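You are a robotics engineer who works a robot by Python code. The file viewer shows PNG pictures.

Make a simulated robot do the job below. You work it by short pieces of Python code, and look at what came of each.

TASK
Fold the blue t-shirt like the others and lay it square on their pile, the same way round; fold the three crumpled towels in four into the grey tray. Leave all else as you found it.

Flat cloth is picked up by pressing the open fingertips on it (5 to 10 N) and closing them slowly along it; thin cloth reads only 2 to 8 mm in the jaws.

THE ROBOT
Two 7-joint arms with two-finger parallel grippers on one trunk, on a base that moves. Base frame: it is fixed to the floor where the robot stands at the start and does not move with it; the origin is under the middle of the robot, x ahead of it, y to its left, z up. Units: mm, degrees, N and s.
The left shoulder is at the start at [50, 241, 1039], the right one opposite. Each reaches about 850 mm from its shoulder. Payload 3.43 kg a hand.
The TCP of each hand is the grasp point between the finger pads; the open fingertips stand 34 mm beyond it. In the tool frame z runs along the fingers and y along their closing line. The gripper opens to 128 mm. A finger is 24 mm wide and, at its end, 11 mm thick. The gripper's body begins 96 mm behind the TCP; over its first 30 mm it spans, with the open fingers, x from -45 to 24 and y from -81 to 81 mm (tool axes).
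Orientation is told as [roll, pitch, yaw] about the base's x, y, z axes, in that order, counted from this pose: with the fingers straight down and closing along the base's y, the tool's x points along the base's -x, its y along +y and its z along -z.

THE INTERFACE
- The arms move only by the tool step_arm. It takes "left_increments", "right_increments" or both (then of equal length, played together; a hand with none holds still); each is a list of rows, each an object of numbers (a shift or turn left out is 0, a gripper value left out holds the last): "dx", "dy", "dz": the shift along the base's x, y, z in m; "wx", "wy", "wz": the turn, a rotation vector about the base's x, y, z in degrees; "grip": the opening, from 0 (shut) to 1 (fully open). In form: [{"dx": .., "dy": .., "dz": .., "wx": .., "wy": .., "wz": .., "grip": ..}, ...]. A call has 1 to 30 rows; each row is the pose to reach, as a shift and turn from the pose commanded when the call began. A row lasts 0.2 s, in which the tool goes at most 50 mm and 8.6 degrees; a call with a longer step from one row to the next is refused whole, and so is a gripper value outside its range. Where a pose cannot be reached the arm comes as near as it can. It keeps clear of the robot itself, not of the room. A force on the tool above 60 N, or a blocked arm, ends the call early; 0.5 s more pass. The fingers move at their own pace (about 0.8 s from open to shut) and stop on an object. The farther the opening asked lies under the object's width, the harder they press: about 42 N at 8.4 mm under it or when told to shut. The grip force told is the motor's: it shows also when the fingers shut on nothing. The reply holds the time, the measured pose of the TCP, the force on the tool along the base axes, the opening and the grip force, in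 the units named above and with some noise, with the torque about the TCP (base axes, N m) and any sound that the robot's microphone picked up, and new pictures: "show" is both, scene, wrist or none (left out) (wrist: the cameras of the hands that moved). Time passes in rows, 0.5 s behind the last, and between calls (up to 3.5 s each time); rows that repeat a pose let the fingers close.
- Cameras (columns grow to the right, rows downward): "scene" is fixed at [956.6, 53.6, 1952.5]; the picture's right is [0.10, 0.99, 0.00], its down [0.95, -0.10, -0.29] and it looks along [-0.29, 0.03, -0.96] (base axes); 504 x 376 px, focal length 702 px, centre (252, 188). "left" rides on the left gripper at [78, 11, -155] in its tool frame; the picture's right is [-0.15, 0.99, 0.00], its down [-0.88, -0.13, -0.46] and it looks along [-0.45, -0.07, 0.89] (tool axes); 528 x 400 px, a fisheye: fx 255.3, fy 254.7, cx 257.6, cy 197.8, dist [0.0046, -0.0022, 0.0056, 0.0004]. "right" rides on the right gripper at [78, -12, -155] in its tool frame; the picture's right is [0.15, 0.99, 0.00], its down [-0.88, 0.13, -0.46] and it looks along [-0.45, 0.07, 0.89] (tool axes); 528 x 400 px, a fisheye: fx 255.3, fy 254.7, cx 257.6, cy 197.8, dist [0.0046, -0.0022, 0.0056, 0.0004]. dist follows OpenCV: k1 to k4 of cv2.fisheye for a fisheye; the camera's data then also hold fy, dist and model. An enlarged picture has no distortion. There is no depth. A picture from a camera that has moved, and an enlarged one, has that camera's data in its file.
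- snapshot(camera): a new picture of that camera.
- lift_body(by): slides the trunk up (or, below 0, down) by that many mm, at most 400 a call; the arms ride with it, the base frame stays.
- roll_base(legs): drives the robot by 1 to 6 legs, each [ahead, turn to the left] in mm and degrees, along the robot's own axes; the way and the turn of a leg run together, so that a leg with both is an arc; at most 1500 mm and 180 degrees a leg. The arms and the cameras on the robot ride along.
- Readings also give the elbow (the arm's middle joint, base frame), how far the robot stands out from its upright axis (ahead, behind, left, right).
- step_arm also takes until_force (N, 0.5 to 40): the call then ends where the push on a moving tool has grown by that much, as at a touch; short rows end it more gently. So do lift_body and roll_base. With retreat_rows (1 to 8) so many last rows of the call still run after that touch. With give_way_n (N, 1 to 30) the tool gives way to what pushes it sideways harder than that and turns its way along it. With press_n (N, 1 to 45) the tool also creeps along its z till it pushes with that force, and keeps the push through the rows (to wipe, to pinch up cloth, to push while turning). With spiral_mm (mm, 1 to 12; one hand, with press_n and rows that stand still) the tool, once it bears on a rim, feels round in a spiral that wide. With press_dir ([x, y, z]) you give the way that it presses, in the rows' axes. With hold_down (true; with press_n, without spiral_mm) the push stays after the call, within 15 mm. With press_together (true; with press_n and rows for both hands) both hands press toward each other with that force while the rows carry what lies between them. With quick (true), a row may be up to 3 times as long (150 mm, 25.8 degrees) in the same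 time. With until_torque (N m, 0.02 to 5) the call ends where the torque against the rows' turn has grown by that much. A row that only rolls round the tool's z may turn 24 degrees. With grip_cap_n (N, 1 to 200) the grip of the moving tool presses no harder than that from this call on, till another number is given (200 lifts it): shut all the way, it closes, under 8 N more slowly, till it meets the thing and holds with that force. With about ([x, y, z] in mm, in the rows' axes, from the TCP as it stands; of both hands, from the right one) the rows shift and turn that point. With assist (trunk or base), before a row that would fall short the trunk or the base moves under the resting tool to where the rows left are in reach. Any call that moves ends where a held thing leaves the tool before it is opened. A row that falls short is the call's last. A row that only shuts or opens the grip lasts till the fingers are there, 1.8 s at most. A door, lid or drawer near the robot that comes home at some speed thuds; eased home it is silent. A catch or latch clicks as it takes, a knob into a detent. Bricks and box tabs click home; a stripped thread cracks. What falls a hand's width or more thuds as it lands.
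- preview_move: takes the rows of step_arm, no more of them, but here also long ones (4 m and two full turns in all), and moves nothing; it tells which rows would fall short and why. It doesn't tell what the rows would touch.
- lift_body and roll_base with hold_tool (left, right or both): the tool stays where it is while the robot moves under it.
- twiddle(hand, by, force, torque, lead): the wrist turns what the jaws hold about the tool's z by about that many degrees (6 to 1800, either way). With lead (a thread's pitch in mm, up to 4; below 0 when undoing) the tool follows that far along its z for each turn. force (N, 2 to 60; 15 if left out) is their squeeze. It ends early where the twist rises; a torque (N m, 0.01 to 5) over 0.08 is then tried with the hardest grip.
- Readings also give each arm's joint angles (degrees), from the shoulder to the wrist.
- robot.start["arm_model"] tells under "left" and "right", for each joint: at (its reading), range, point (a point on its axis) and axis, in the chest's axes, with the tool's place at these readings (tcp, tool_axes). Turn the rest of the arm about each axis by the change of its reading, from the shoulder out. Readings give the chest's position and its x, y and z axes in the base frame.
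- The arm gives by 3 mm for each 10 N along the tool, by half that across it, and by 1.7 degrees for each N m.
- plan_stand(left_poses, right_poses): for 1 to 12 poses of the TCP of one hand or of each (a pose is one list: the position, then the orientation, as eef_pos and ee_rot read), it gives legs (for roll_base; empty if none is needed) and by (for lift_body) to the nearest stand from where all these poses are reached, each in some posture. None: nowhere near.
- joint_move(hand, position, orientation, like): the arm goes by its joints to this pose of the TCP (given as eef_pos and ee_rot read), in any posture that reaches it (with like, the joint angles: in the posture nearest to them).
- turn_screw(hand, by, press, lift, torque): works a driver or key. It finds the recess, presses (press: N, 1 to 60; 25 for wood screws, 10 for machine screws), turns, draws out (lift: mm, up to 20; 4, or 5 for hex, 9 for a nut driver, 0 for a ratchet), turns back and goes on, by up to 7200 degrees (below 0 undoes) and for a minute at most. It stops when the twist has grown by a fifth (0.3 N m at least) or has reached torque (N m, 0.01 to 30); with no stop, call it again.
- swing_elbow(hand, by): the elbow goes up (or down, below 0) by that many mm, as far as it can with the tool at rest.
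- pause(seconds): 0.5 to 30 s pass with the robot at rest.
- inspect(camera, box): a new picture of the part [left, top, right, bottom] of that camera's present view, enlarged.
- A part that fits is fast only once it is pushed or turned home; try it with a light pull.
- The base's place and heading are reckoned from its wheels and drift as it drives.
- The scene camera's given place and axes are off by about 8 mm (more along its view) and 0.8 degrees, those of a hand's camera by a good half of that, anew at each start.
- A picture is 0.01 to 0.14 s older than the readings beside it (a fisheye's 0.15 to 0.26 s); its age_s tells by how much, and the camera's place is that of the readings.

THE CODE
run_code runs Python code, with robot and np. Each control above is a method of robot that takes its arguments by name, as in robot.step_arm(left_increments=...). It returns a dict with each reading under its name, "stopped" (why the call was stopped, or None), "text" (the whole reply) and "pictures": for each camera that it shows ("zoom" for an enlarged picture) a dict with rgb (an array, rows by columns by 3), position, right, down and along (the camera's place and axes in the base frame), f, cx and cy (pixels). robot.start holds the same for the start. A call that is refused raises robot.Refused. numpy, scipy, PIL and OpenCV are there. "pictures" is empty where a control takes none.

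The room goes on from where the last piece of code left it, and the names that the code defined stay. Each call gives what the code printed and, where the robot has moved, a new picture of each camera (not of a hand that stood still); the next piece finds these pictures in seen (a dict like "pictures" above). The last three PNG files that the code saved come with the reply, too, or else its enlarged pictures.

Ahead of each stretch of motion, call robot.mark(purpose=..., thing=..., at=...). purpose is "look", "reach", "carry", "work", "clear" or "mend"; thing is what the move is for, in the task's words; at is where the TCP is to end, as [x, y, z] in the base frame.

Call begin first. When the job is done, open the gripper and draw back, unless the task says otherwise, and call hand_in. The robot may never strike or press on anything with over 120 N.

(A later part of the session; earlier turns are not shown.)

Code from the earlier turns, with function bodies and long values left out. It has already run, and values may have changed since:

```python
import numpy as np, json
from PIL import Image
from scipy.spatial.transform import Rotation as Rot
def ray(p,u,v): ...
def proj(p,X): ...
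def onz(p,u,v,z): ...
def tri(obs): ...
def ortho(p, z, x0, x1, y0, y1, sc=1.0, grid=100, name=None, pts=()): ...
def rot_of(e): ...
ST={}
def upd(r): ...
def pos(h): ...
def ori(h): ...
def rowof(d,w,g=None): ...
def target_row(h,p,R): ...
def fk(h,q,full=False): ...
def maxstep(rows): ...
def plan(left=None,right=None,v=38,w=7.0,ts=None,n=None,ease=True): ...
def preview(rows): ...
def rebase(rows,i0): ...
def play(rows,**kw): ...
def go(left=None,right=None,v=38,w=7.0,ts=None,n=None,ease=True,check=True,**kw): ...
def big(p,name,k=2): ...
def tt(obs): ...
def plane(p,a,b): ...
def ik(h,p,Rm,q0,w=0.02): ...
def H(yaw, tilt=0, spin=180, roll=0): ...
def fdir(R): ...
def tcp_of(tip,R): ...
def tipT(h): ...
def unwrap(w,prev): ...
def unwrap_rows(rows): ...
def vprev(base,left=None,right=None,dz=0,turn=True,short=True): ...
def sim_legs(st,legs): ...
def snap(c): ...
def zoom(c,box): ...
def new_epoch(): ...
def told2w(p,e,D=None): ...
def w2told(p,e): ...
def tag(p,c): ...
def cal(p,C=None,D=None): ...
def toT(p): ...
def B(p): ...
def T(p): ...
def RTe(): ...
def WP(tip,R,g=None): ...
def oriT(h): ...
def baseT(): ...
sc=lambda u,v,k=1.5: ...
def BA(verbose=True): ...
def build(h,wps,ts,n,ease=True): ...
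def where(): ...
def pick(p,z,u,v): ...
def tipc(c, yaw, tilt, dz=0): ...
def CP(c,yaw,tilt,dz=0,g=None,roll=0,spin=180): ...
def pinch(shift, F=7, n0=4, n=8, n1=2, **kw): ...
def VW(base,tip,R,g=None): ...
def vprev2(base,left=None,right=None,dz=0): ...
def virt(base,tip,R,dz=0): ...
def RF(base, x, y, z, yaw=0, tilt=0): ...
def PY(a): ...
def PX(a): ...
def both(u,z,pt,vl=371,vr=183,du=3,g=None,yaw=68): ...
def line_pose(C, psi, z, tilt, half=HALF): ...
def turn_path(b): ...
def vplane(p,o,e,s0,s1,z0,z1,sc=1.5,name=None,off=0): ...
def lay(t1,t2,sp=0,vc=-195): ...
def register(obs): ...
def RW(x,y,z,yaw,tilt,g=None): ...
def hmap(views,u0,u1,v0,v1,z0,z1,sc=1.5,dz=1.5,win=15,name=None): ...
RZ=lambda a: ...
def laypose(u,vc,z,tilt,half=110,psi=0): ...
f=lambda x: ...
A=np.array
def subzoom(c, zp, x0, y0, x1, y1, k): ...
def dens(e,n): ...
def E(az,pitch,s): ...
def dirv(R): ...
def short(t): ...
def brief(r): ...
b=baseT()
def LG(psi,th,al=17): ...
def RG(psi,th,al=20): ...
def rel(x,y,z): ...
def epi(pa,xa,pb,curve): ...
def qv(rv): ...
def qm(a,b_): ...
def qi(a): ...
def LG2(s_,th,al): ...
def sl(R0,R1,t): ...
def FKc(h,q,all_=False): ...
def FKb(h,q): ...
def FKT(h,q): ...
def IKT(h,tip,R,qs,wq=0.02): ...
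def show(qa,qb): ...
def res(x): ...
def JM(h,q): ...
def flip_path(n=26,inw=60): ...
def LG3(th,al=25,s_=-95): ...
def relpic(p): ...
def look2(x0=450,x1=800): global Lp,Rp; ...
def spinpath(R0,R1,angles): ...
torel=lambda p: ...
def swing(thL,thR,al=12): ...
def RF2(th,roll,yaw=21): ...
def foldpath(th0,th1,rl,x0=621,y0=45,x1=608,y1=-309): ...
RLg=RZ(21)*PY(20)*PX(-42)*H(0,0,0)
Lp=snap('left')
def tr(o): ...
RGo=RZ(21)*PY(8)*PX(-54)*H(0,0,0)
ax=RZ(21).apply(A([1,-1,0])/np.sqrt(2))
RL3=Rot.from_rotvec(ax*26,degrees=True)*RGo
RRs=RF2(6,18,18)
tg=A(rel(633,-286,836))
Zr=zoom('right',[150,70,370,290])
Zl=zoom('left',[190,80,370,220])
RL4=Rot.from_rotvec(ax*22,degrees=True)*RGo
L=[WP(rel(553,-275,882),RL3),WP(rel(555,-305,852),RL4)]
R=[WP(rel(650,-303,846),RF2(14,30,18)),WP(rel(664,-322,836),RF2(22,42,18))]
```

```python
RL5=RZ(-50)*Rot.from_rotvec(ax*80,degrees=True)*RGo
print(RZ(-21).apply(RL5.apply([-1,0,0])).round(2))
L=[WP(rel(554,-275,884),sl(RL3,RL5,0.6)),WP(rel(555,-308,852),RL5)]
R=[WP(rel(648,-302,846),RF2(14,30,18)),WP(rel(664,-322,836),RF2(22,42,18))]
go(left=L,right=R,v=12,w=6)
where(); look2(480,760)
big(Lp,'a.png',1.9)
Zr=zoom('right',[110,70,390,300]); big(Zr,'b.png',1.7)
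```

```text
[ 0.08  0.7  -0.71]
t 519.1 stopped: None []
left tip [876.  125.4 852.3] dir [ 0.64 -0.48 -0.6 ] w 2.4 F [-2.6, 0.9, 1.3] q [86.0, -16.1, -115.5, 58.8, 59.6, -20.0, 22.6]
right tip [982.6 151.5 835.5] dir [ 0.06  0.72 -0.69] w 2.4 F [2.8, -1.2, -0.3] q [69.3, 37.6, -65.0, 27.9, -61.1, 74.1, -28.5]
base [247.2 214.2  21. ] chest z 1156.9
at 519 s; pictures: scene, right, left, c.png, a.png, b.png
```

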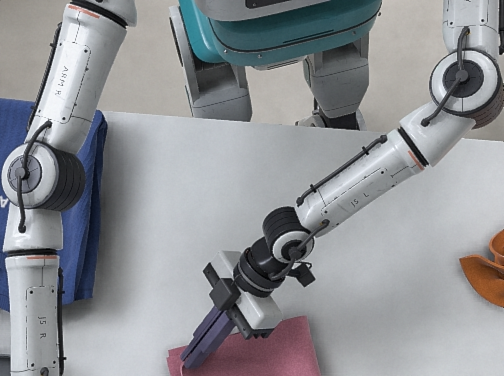

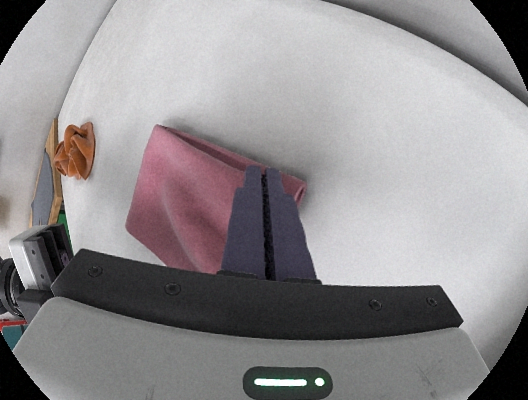

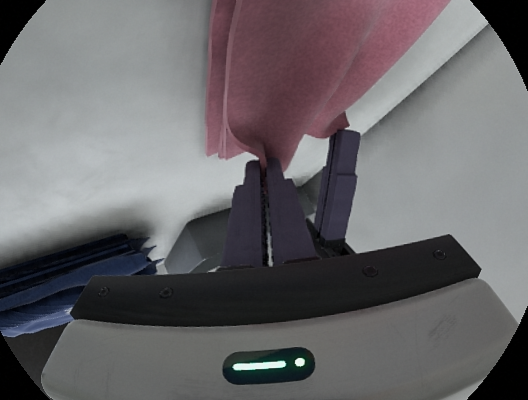

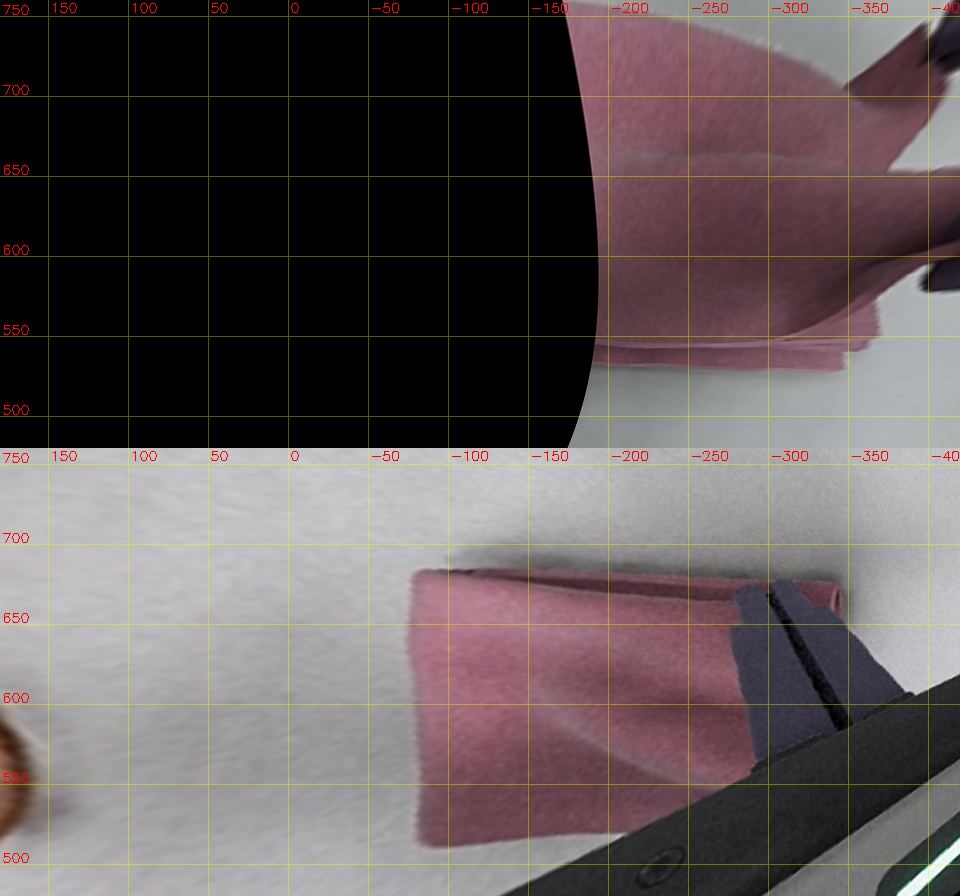

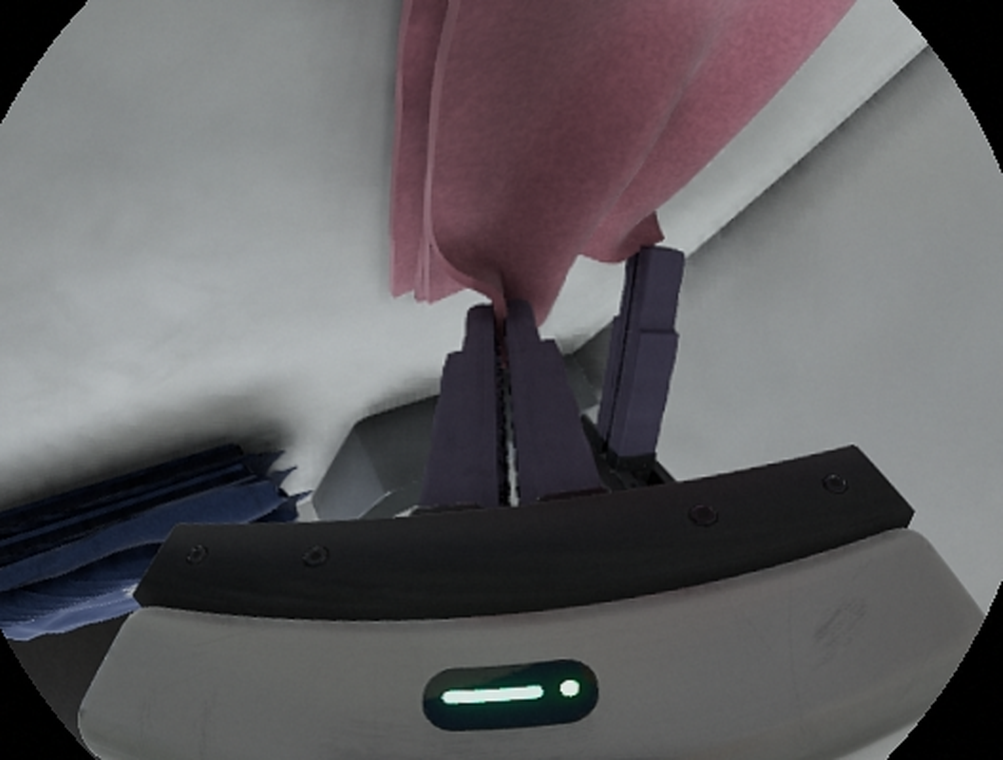

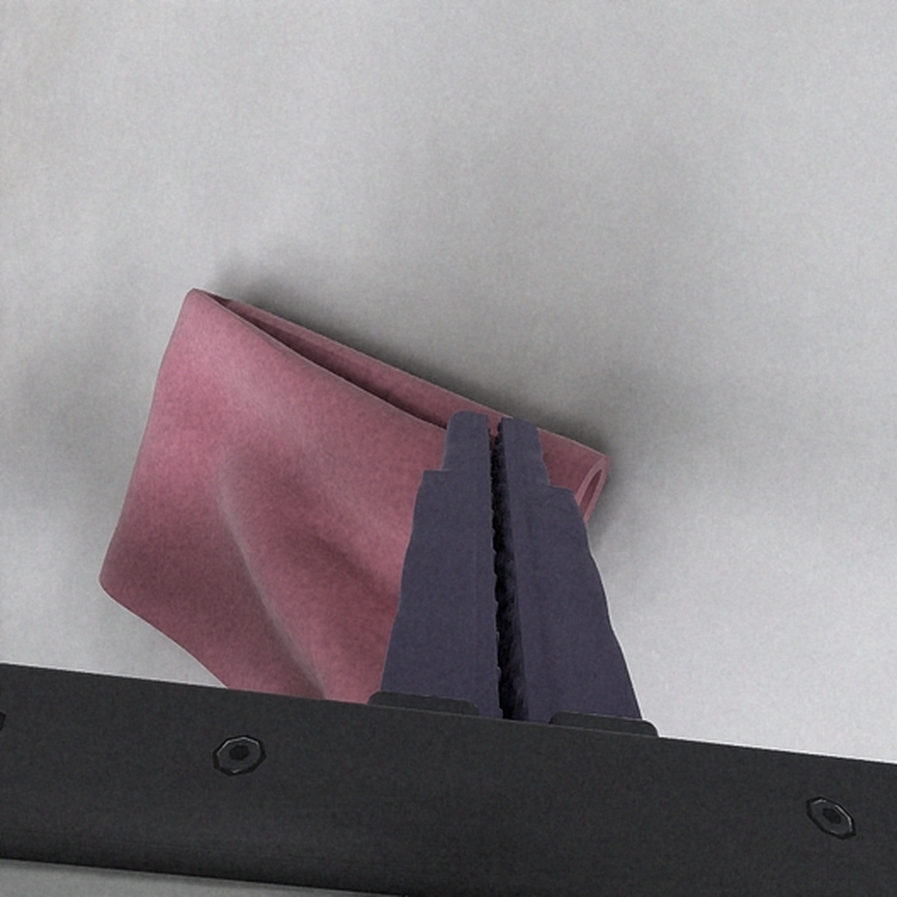

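```python
RL6=RZ(-53)*Rot.from_rotvec(ax*86,degrees=True)*RGo
RR6=RF2(24,44,18)
pL=A(rel(549,-326,832)); pR=A(rel(668,-328,830))
nr=RR6.apply([0,1,0]); nr*=np.sign(nr[2])
L=[WP(pL,RL6,0),WP(pL,RL6,26),WP(pL-30*dirv(RL6)+[0,0,28],RL6,30),WP(rel(520,-230,925),RL6,34)]
R=[WP(pR,RR6,0),WP(pR+9*nr,RR6,28),WP(pR+9*nr-45*dirv(RR6),RR6,32),WP(rel(620,-385,915),RF2(26,36,18),40)]
robot.mark(purpose='clear',thing='pink towel',at=[float(x) for x in R[-1][0]])
go(left=L,right=R,ts=[0.25,0.52,0.76,1],n=16)
where(); look2(480,760)
Zl=zoom('left',[150,0,430,240]); big(Zl,'a.png',1.7)
Zr=zoom('right',[110,50,350,270]); big(Zr,'b.png',1.7)
```

```text
t 523.5 stopped: None []
left tip [814.4 186.1 924.7] dir [ 0.68 -0.48 -0.56] w 32.8 F [-0.5, 1.1, 1.5] q [73.1, 6.8, -86.3, 92.4, 39.4, -44.8, 10.0]
right tip [964.   76.4 915.2] dir [ 0.15  0.67 -0.72] w 39.6 F [3.3, -1.2, -3.4] q [70.2, 59.1, -64.3, 57.8, -64.0, 71.3, -15.5]
base [247.2 214.2  21. ] chest z 1157.3
at 524 s; pictures: scene, right, left, c.png, a.png, b.png
```

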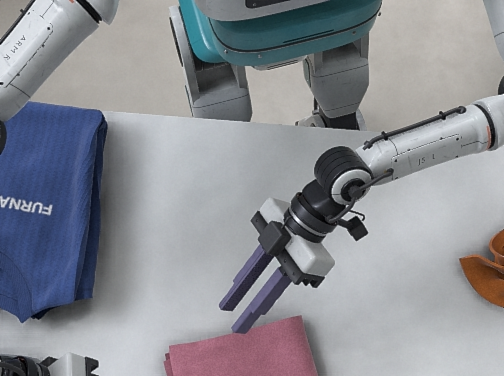

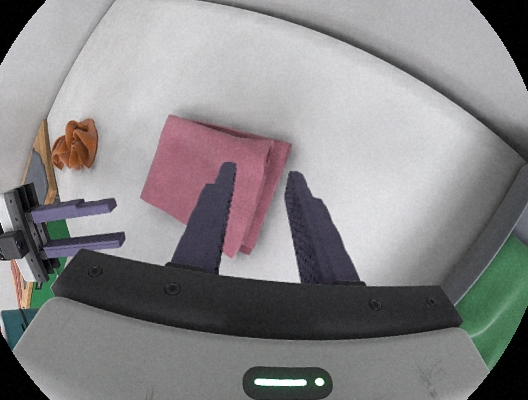

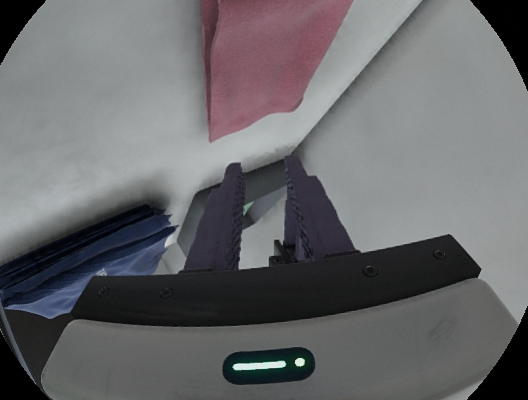

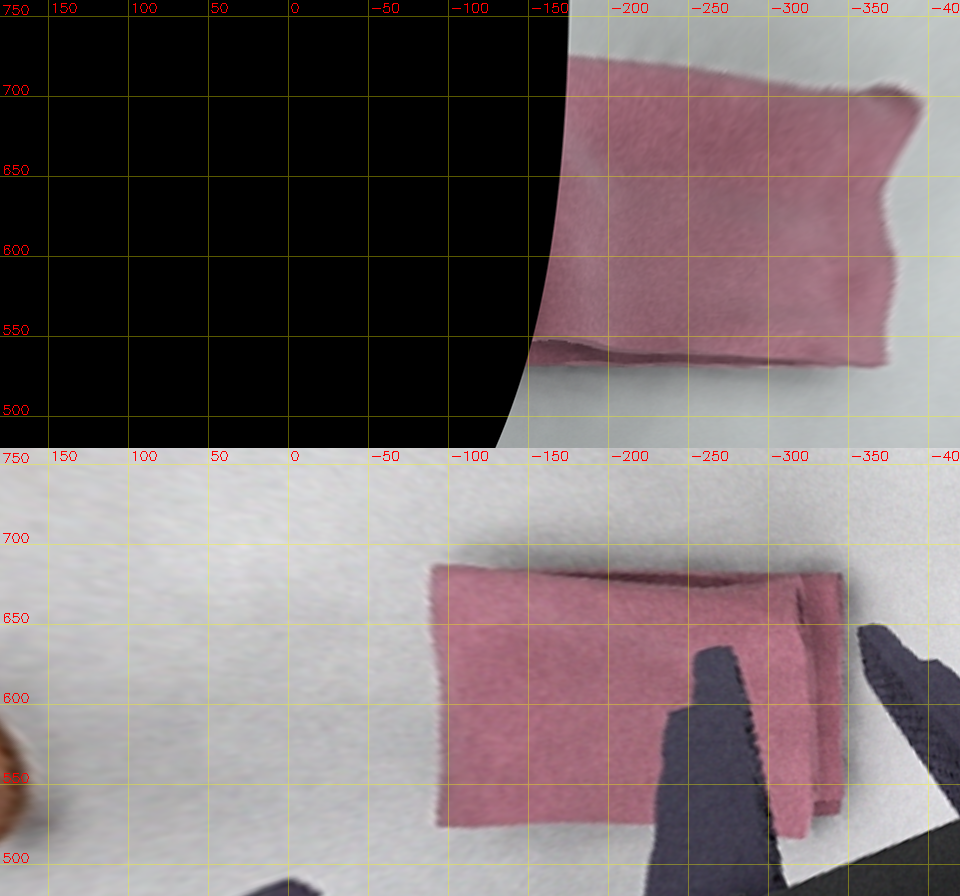

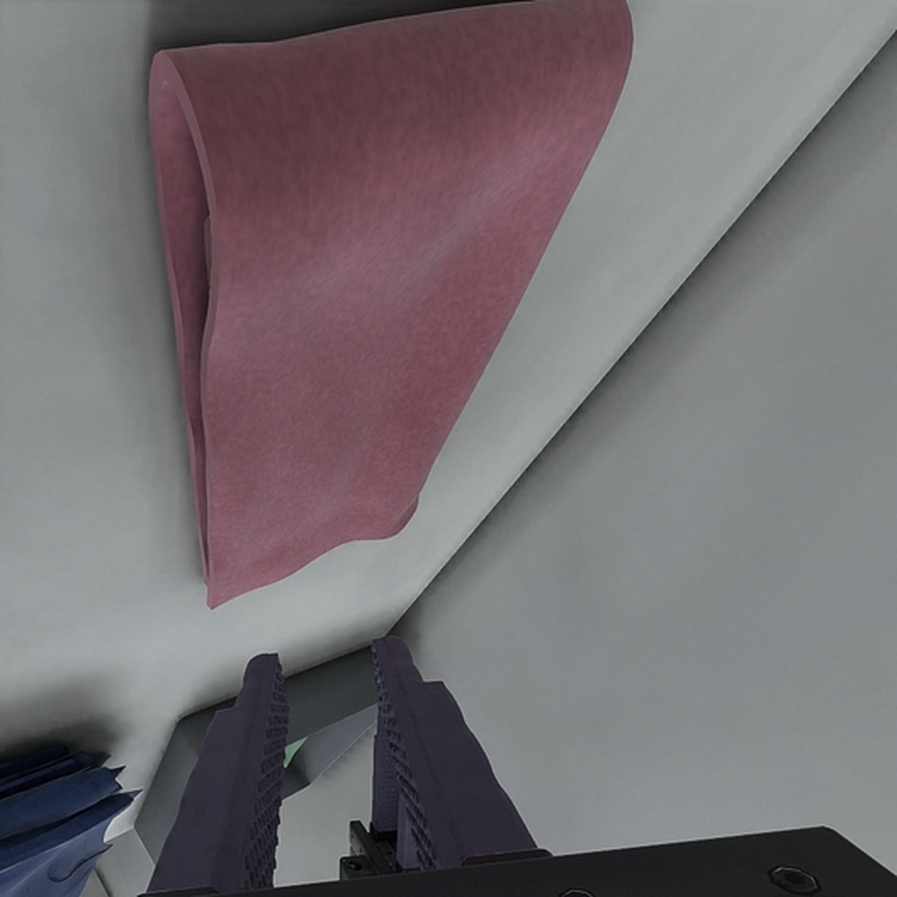

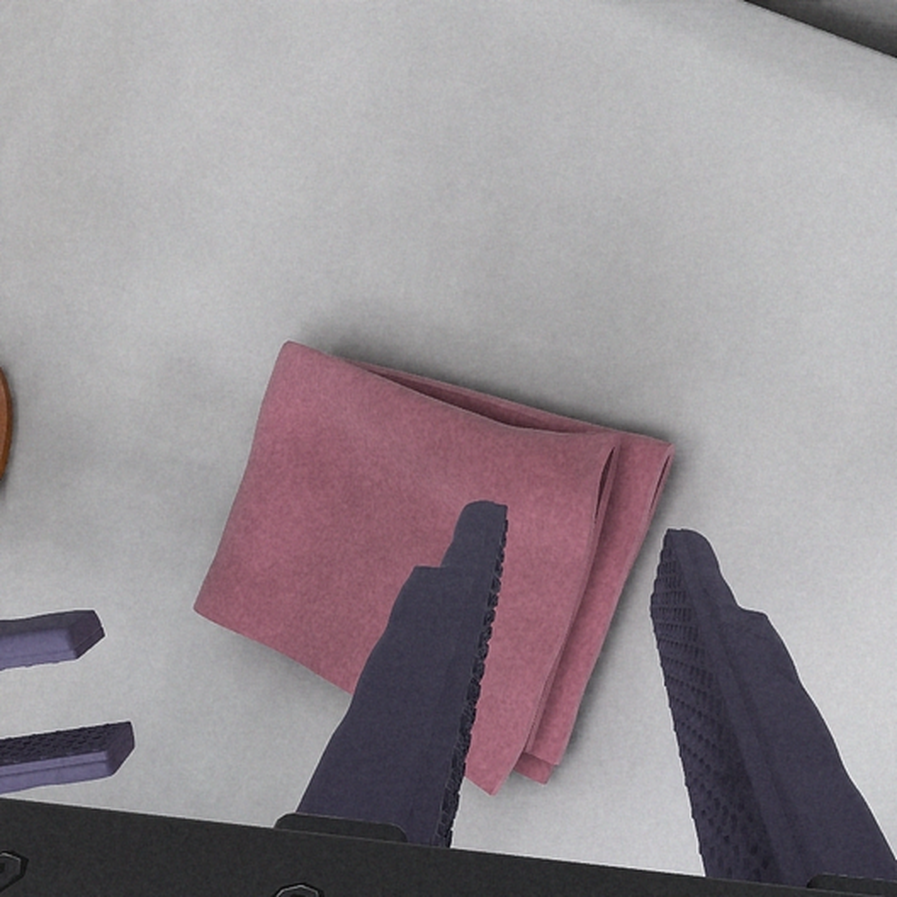

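```python
c0=A(rel(602,-228,0)); print(c0)
hd0=21+90-1.0   # heading of the fold end now
sp=[(A([c0[0],c0[1],860]),H(20)),(A([c0[0],c0[1],815]),H(20))]
for s in (0.25,0.5,0.75,1): sp.append((A([c0[0]+25*s,c0[1]-15*s,815]),H(20+160*s)))
sp+= [(A([970,175,816]),PY(12)*H(180)),(A([1020,150,818]),PY(26)*H(180))]
car=[(A([1022,100,860]),PY(32)*H(180)),(A([1028,45,815]),PY(36)*H(180)),(A([1030,-60,905]),PY(36)*H(180)),(A([1030,-200,935]),PY(38)*H(180)),(A([1030,-340,915]),PY(44)*H(180)),(A([1030,-345,850]),PY(44)*H(180))]
print(short(vprev2(b,right=sp+car)))
q=A(ST['right_joint angles'])
for t_,R_ in sp+car: q,e=IKT('right',t_,R_,q); print(t_.round(0),q.round(0),round(e,1))
```

```text
[890.90315005 217.05259795   0.        ]
right hand would fall short: row 13, 14 (row 13: joint 7 at its end; short by 94.0 mm and 5.0 degrees; another posture of the arm reaches the last pose)
[891. 217. 860.] [ 86.  27. -87.  59. -94.  89.  32.] 0.0
[891. 217. 815.] [ 82.  26. -88.  57. -95.  84.  32.] 0.0
[897. 213. 815.] [ 82.  26. -89.  55. -95.  84. -10.] 0.0
[903. 210. 815.] [ 82.  26. -89.  53. -94.  84. -51.] 0.0
[910. 206. 815.] [ 83.  25. -90.  51. -94.  84. -93.] 0.0
[916. 202. 815.] [  83.   24.  -90.   48.  -93.   83. -135.] 0.0
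[970 175 816] [  83.   29.  -92.   53. -101.   74. -133.] 0.0
[1020  150  818] [  82.   35.  -94.   60. -113.   62. -126.] 0.0
[1022  100  860] [  85.   47.  -94.   75. -118.   62. -122.] 0.0
[1028   45  815] [  79.   53.  -96.   77. -125.   52. -120.] 0.0
[1030  -60  905] [  87.   68.  -92.   80. -113.   56. -139.] 0.0
[1030 -200  935] [  87.   78.  -88.   70. -100.   52. -164.] 0.0
[1030 -340  915] [ 107.   84. -123.   61.  -90.   31. -172.] 19.7
[1030 -345  850] [  75.   81.  -98.   57.  -90.   23. -172.] 20.3
at 524 s; pictures: scene
```

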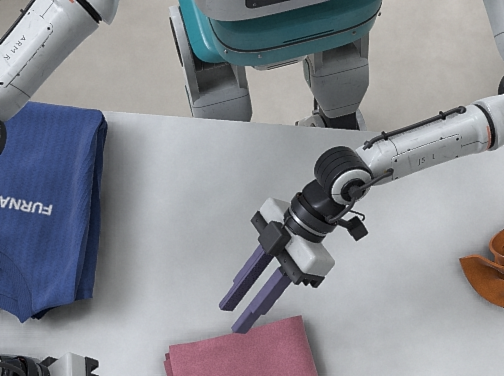

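```python
sp=[(A([c0[0],c0[1],865]),H(-70)),(A([c0[0],c0[1],815]),H(-70))]
for s in (0.25,0.5,0.75,1): sp.append((A([c0[0]+60*s,c0[1]-30*s,815]),H(-70+148*s)))
car=[(A([960,160,880]),H(50,10)),(A([985,85,860]),H(12,34)),(A([985,85,815]),H(12,34)),(A([1035,-60,905]),H(5,36)),(A([1035,-200,935]),H(0,38)),(A([1028,-340,915]),H(0,44)),(A([1028,-345,850]),H(0,44))]
print(short(vprev2(b,right=[(rel(610,-310,905),H(-25,12))]+sp+car)))
q=A(ST['right_joint angles'])
for t_,R_ in sp+car: q,e=IKT('right',t_,R_,q); print(t_.round(0),q.round(0),round(e,1))
print(short(vprev2(b,left=[(rel(500,-80,960),sl(oriT('left'),RLg,0.5)),(rel(500,60,980),RLg)])))
```

```text
OK
[891. 217. 865.] [ 85.  27. -85.  59. -95.  90. 122.] 0.0
[891. 217. 815.] [ 81.  26. -86.  57. -97.  85. 122.] 0.0
[906. 210. 815.] [ 81.  25. -87.  52. -96.  85.  81.] 0.0
[921. 202. 815.] [ 82.  23. -87.  46. -95.  84.  40.] 0.0
[936. 195. 815.] [ 82.  21. -88.  39. -94.  84.  -2.] 0.0
[951. 187. 815.] [ 82.  17. -88.  29. -94.  84. -46.] 0.0
[960 160 880] [ 86.  35. -83.  55. -93.  82. -10.] 0.0
[985  85 860] [  72.   58.  -78.   89. -123.   61.   46.] 0.0
[985  85 815] [  68.   56.  -80.   86. -127.   56.   48.] 0.0
[1035  -60  905] [  74.   67.  -74.   77. -113.   58.   30.] 0.0
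[1035 -200  935] [  74.   77.  -71.   68. -103.   55.   14.] 0.0
[1028 -340  915] [ 64.  80. -67.  47. -78.  43. -19.] 0.0
[1028 -345  850] [ 55.  75. -65.  40. -68.  36. -29.] 0.0
OK
at 524 s; pictures: scene
```

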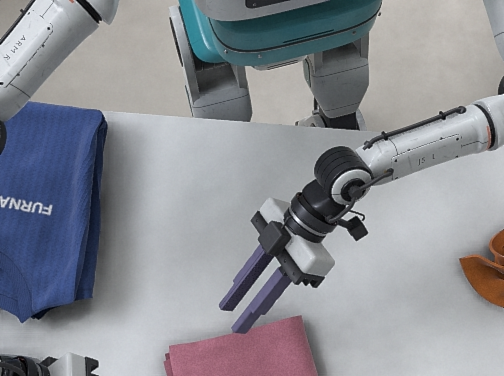

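```python
robot.mark(purpose='reach',thing='folded pink towel',at=[float(x) for x in B(tcp_of(A([c0[0],c0[1],820]),H(-70)))])
RL0=oriT('left'); RRn=oriT('right')
go(left=[WP(rel(500,-110,965),sl(RL0,RLg,0.4),32),WP(rel(495,10,980),sl(RL0,RLg,0.85),32),WP(rel(500,60,980),RLg,32)],
   right=[WP(rel(612,-320,915),sl(RRn,H(-70),0.45),60),WP(rel(603,-240,880),sl(RRn,H(-70),0.9),84),WP(A([c0[0],c0[1],824]),H(-70),84)],v=30,w=7.3)
where()
zl=zoom('left',[60,20,300,200]); big(zl,'a.png',1.4)
```

```text
t 527.3 stopped: None []
left tip [692.7 449.1 980.1] dir [ 0.48 -0.54 -0.69] w 32.8 F [-0.3, 1.2, 2.1] q [65.1, 49.7, -56.6, 110.9, 91.0, -63.6, 46.1]
right tip [890.1 217.5 823.8] dir [-0. -0. -1.] w 83.6 F [1.1, -0.6, 0.6] q [81.4, 26.3, -85.5, 57.4, -96.8, 86.5, 122.0]
base [247.2 214.2  21. ] chest z 1156.8
at 527 s; pictures: scene, right, left, a.png
```

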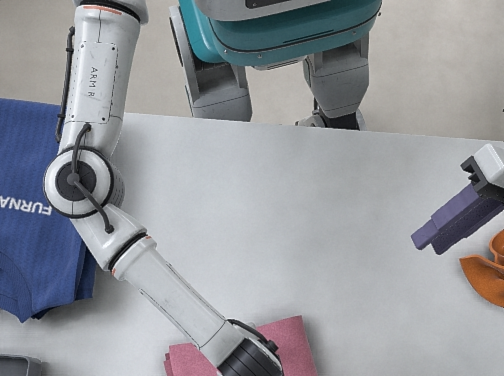

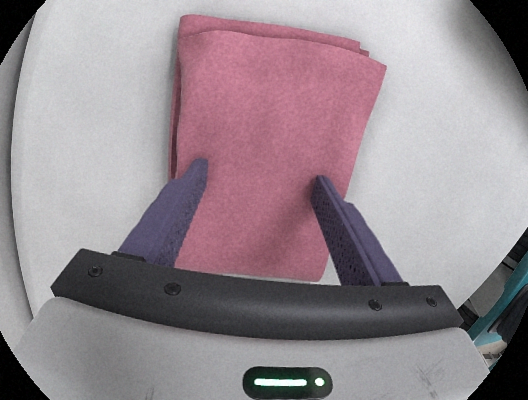

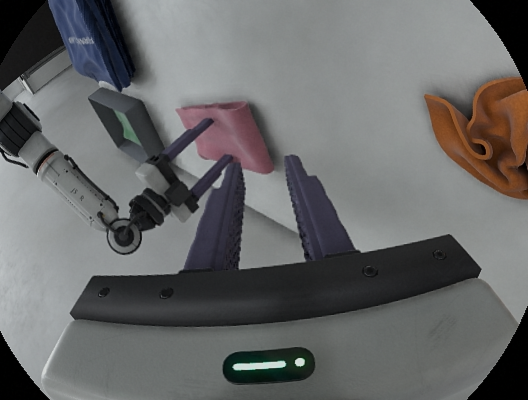

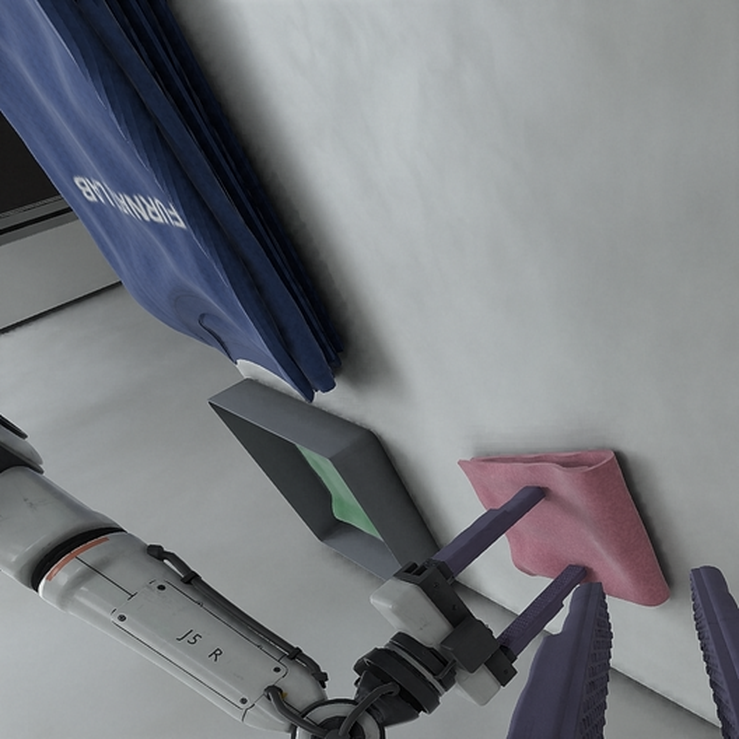

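```python
p0=tipT('right')
W=[WP(p0+A([60*s,-30*s,0]),H(-70+148*s)) for s in (0.25,0.5,0.75,1)]
rows=plan(right=W,n=22)
print(maxstep(rows['right']))
rows['right']=[rowof([0,0,0],[0,0,0])]*4+rows['right']
robot.mark(purpose='carry',thing='folded pink towel: turn it toward the tray',at=[float(x) for x in W[-1][0]])
play(rows,press_n=5,press_dir=[0,0,-1])
where()
zl=zoom('left',[120,60,300,200]); big(zl,'a.png',1.4)
Rp=snap('right'); ortho(toT(Rp),818,780,1140,0,380,2,50,'b.png');
```

```text
(np.float64(3.448997602796496), np.float64(7.599973469878946))
t 533.0 stopped: None []
left tip [692.2 449.  980.3] dir [ 0.48 -0.54 -0.69] w 32.8 F [-0.5, 1.1, 2.0] q [65.1, 49.7, -56.6, 111.0, 90.9, -63.6, 46.1]
right tip [950.  188.1 814.1] dir [ 0.  0. -1.] w 83.6 F [0.4, 0.5, 3.4] q [82.3, 17.0, -87.2, 28.5, -94.0, 83.9, -45.6]
base [247.2 214.2  21. ] chest z 1156.8
at 533 s; pictures: scene, right, a.png, b.png
```

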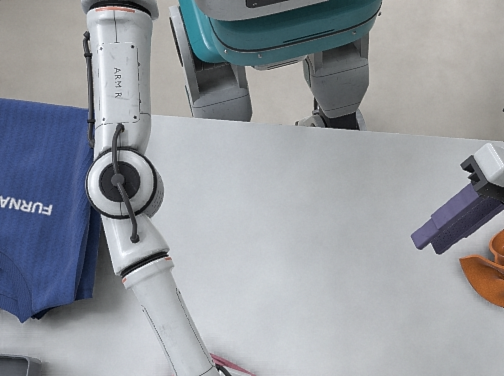

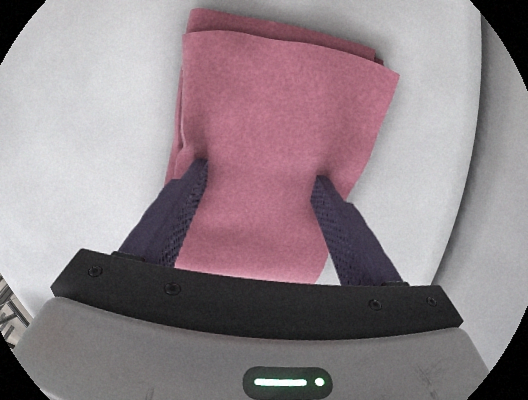

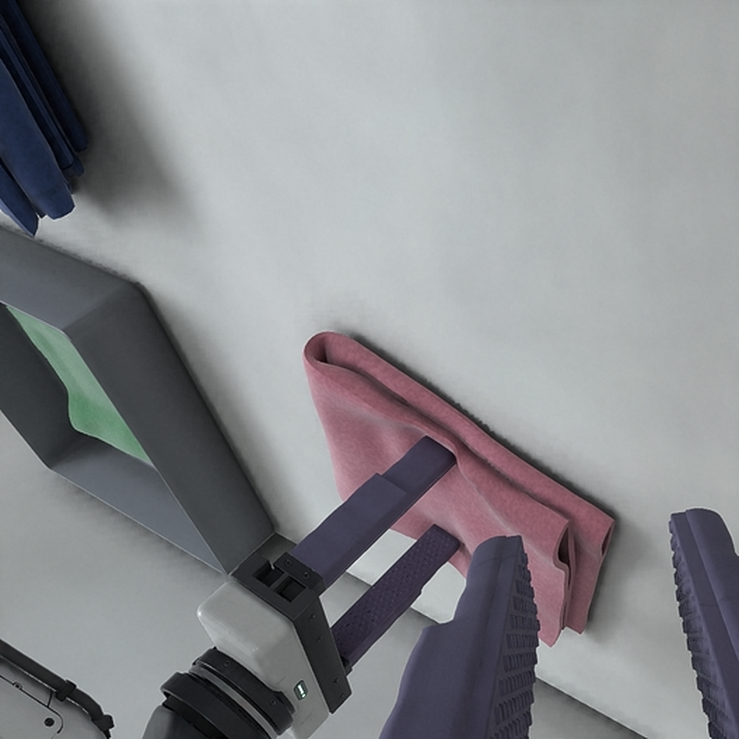

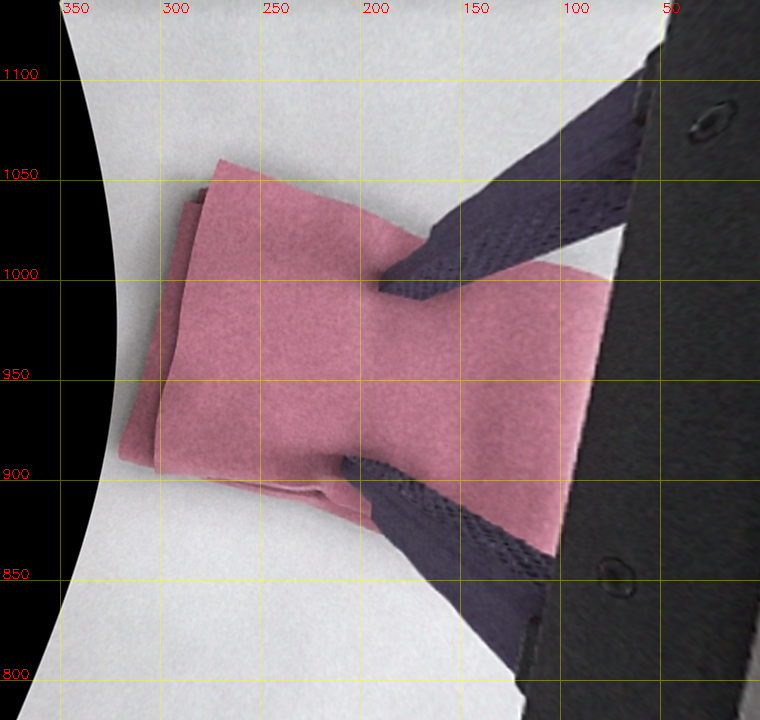

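```python
p0=tipT('right')
rows=plan(right=[WP(p0+A([3,0,0]),H(111))],n=7)
play(rows,press_n=5,press_dir=[0,0,-1])
p0=tipT('right')
RS=H(20,34)
# fold end estimate
hd=np.radians(-69); f0=p0[:2]+120*A([np.cos(hd),np.sin(hd)]); print(f0)
pre=A([f0[0]+8,f0[1]+10,875])
robot.mark(purpose='reach',thing='fold of the pink towel',at=[float(x) for x in B(tcp_of(pre,RS))])
go(right=[WP(p0+[0,-3,40],H(108,2),84),WP((p0+pre)/2+[0,0,42],H(62,18),74),WP(pre,RS,64)],v=24,w=7.3)
where()
zl=zoom('left',[120,60,300,200]); big(zl,'a.png',1.4)
Rp=snap('right'); ortho(toT(Rp),818,830,1130,0,380,2.4,50,'b.png');
```

```text
t 534.8 stopped: None []
[996.59774354  75.3882347 ]
t 538.8 stopped: None []
left tip [692.8 448.9 980.1] dir [ 0.48 -0.54 -0.69] w 32.8 F [-0.8, 0.4, 1.9] q [65.1, 49.7, -56.6, 111.0, 90.9, -63.6, 46.1]
right tip [1004.4   85.8  871.7] dir [ 0.52  0.19 -0.83] w 65.6 F [4.3, -1.7, -0.1] q [76.6, 57.6, -81.4, 82.4, -113.4, 56.3, 30.6]
base [247.2 214.2  21. ] chest z 1156.8
at 539 s; pictures: scene, right, a.png, b.png
```

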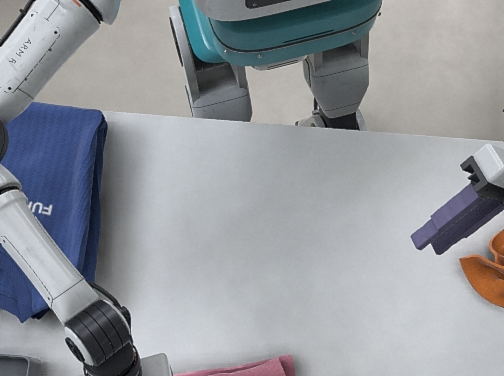

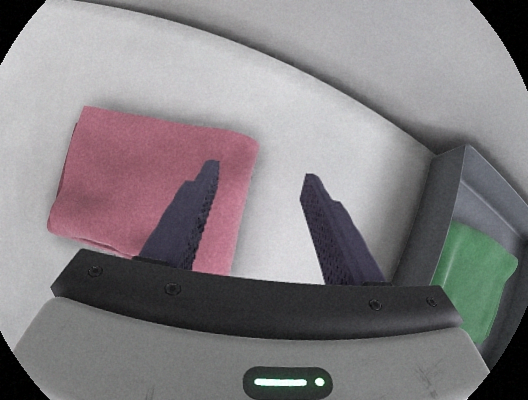

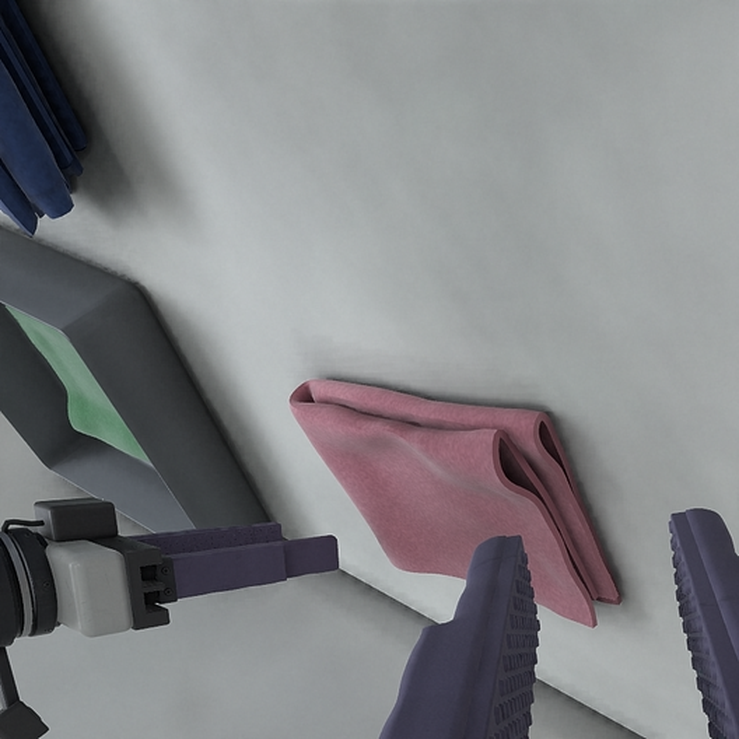

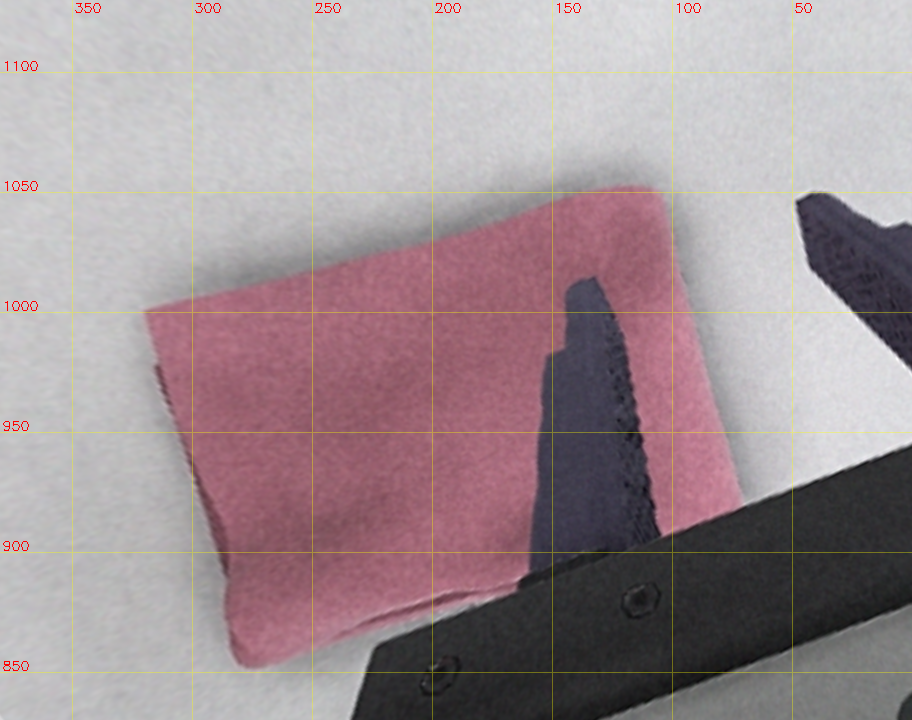

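```python
RS=RF2(34,11,15)
tg=A([976,108,820.])
robot.mark(purpose='reach',thing='fold of the pink towel',at=[float(x) for x in B(tcp_of(tg,RS))])
go(right=[WP(tg+[4,-2,26],RS,56),WP(tg,RS,54)],v=16)
pinch({'right':(-21*np.sin(np.radians(15)),21*np.cos(np.radians(15)))},F=5,n0=2,n=7,n1=1)
where()
zl=zoom('left',[130,90,270,200]); big(zl,'a.png',1.4)
zr=zoom('right',[100,60,360,290]); big(zr,'b.png',1.4)
```

```text
t 540.2 stopped: None []
t 542.7 stopped: None []
left tip [692.2 448.9 980.2] dir [ 0.48 -0.54 -0.69] w 32.8 F [-0.8, 0.6, 1.8] q [65.1, 49.7, -56.6, 111.0, 90.9, -63.6, 46.1]
right tip [970.3 128.2 818.6] dir [ 0.49  0.33 -0.81] w 9.6 F [3.5, -4.3, 5.9] q [67.9, 58.0, -80.3, 86.0, -113.1, 45.6, 36.6]
base [247.2 214.2  21. ] chest z 1156.8
at 543 s; pictures: scene, right, a.png, b.png
```

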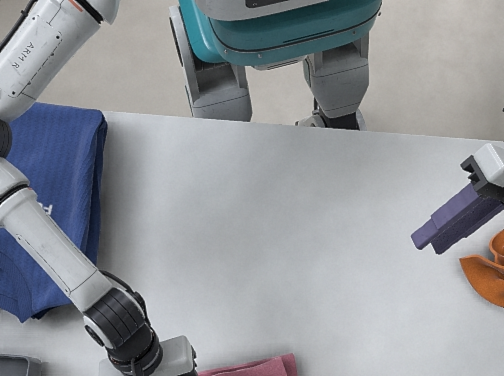

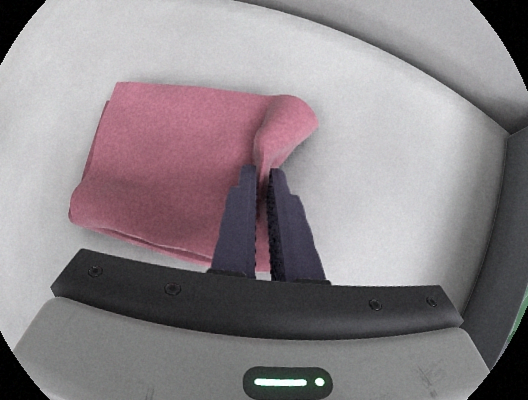

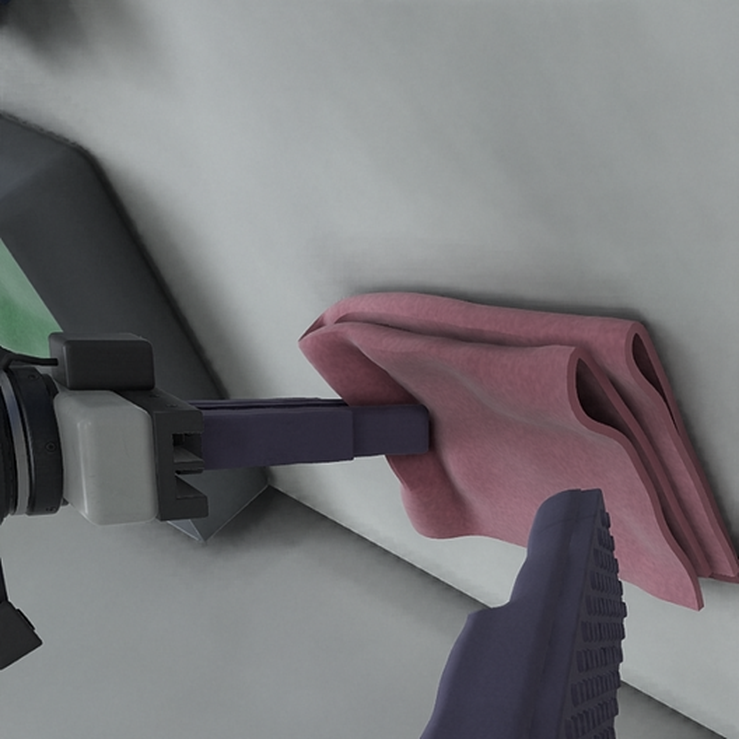

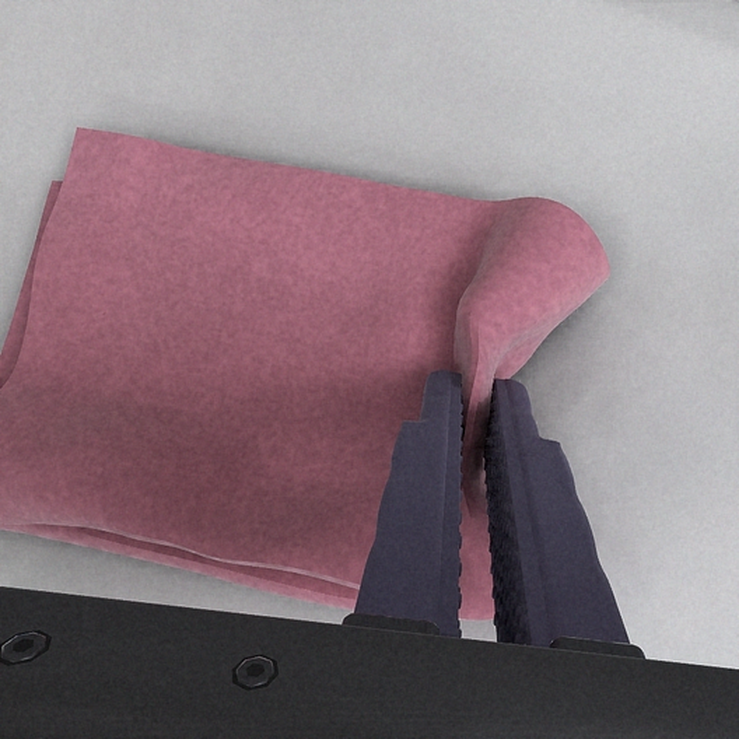

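```python
for th,rl in ((42,10),(42,5),(42,0),(45,8),(38,0)):
    print(th,rl,short(vprev2(b,right=[(A([1034,-200,925]),RF2(37,10,2)),(A([1028,-325,910]),RF2(th,rl,0)),(A([1028,-325,850]),RF2(th,rl,0))]))[:90])
P=[((985,75,850),34,11,14),((1012,0,895),34,11,11),((1033,-80,920),35,11,6),((1036,-165,925),36,10,2),((1033,-235,925),38,8,0)]
R=[WP(A(p,float),RF2(th,rl,yw)) for p,th,rl,yw in P]
robot.mark(purpose='carry',thing='folded pink towel, into the grey tray',at=[float(x) for x in B(tcp_of(A([1028,-325,850.]),RF2(42,4,0)))])
go(right=R,v=20)
where()
zl=zoom('left',[80,70,200,190]); big(zl,'a.png',1.4)
Rp=snap('right'); big(Rp,'b.png',1.8)
```

```text
42 10 OK
42 5 OK
42 0 OK
45 8 OK
38 0 OK
t 547.0 stopped: None []
left tip [692.8 448.9 980.1] dir [ 0.48 -0.54 -0.69] w 32.8 F [-0.9, 0.6, 2.0] q [65.1, 49.7, -56.6, 111.0, 90.9, -63.6, 46.1]
right tip [1033.1 -234.3  920.9] dir [ 0.6   0.14 -0.79] w 9.6 F [1.2, -2.1, -2.9] q [70.2, 76.2, -66.8, 53.7, -83.9, 53.8, -9.7]
base [247.2 214.2  21. ] chest z 1156.8
at 547 s; pictures: scene, right, a.png, b.png
```

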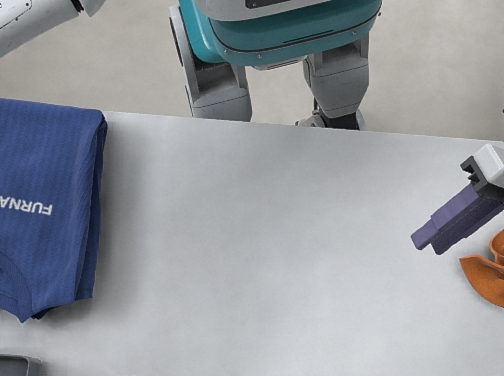

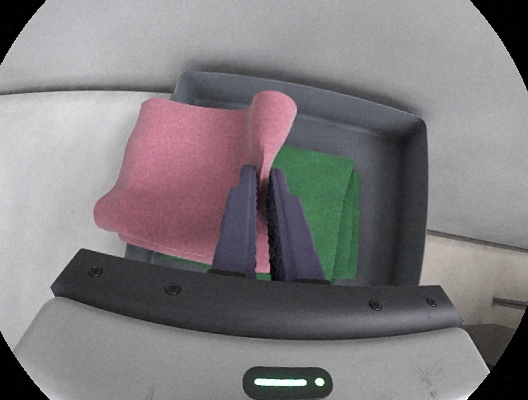

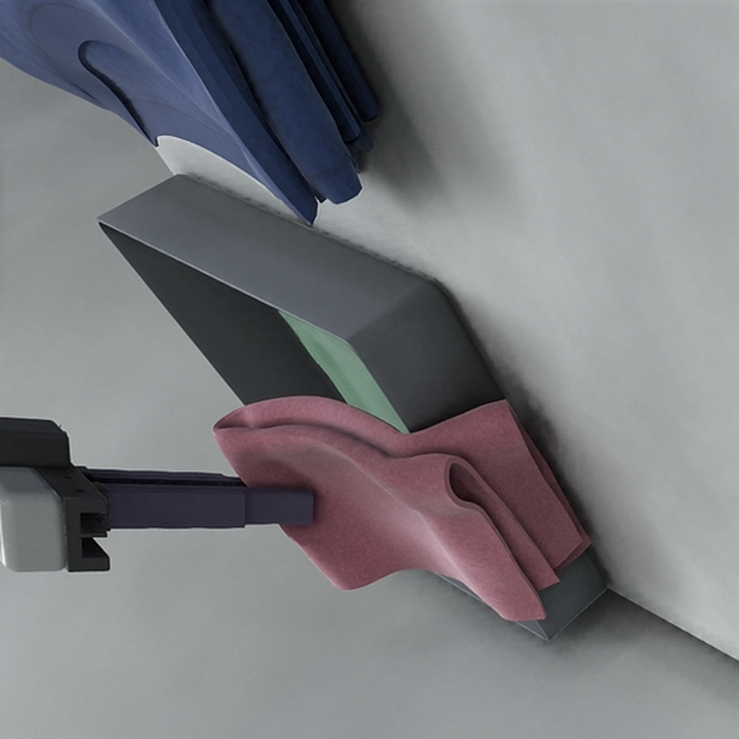

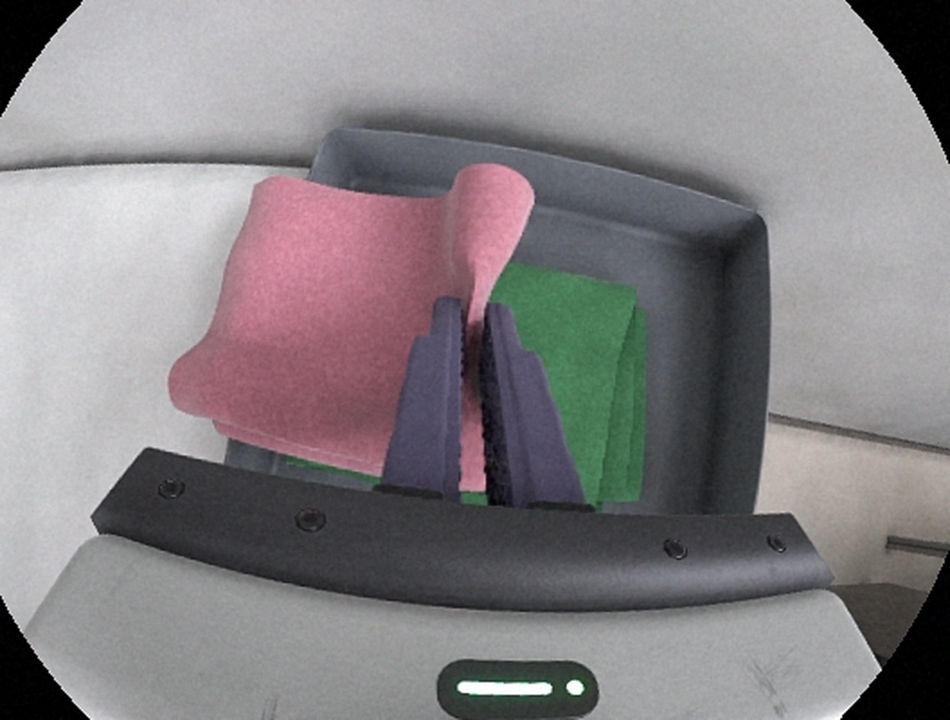

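```python
a=ortho(toT(Rp),872,880,1200,-440,0,2,50); c=ortho(toT(Rp),822,880,1200,-440,0,2,50)
Image.fromarray(np.vstack([a,c])).save('a.png')
```

```text
at 547 s; pictures: a.png
```

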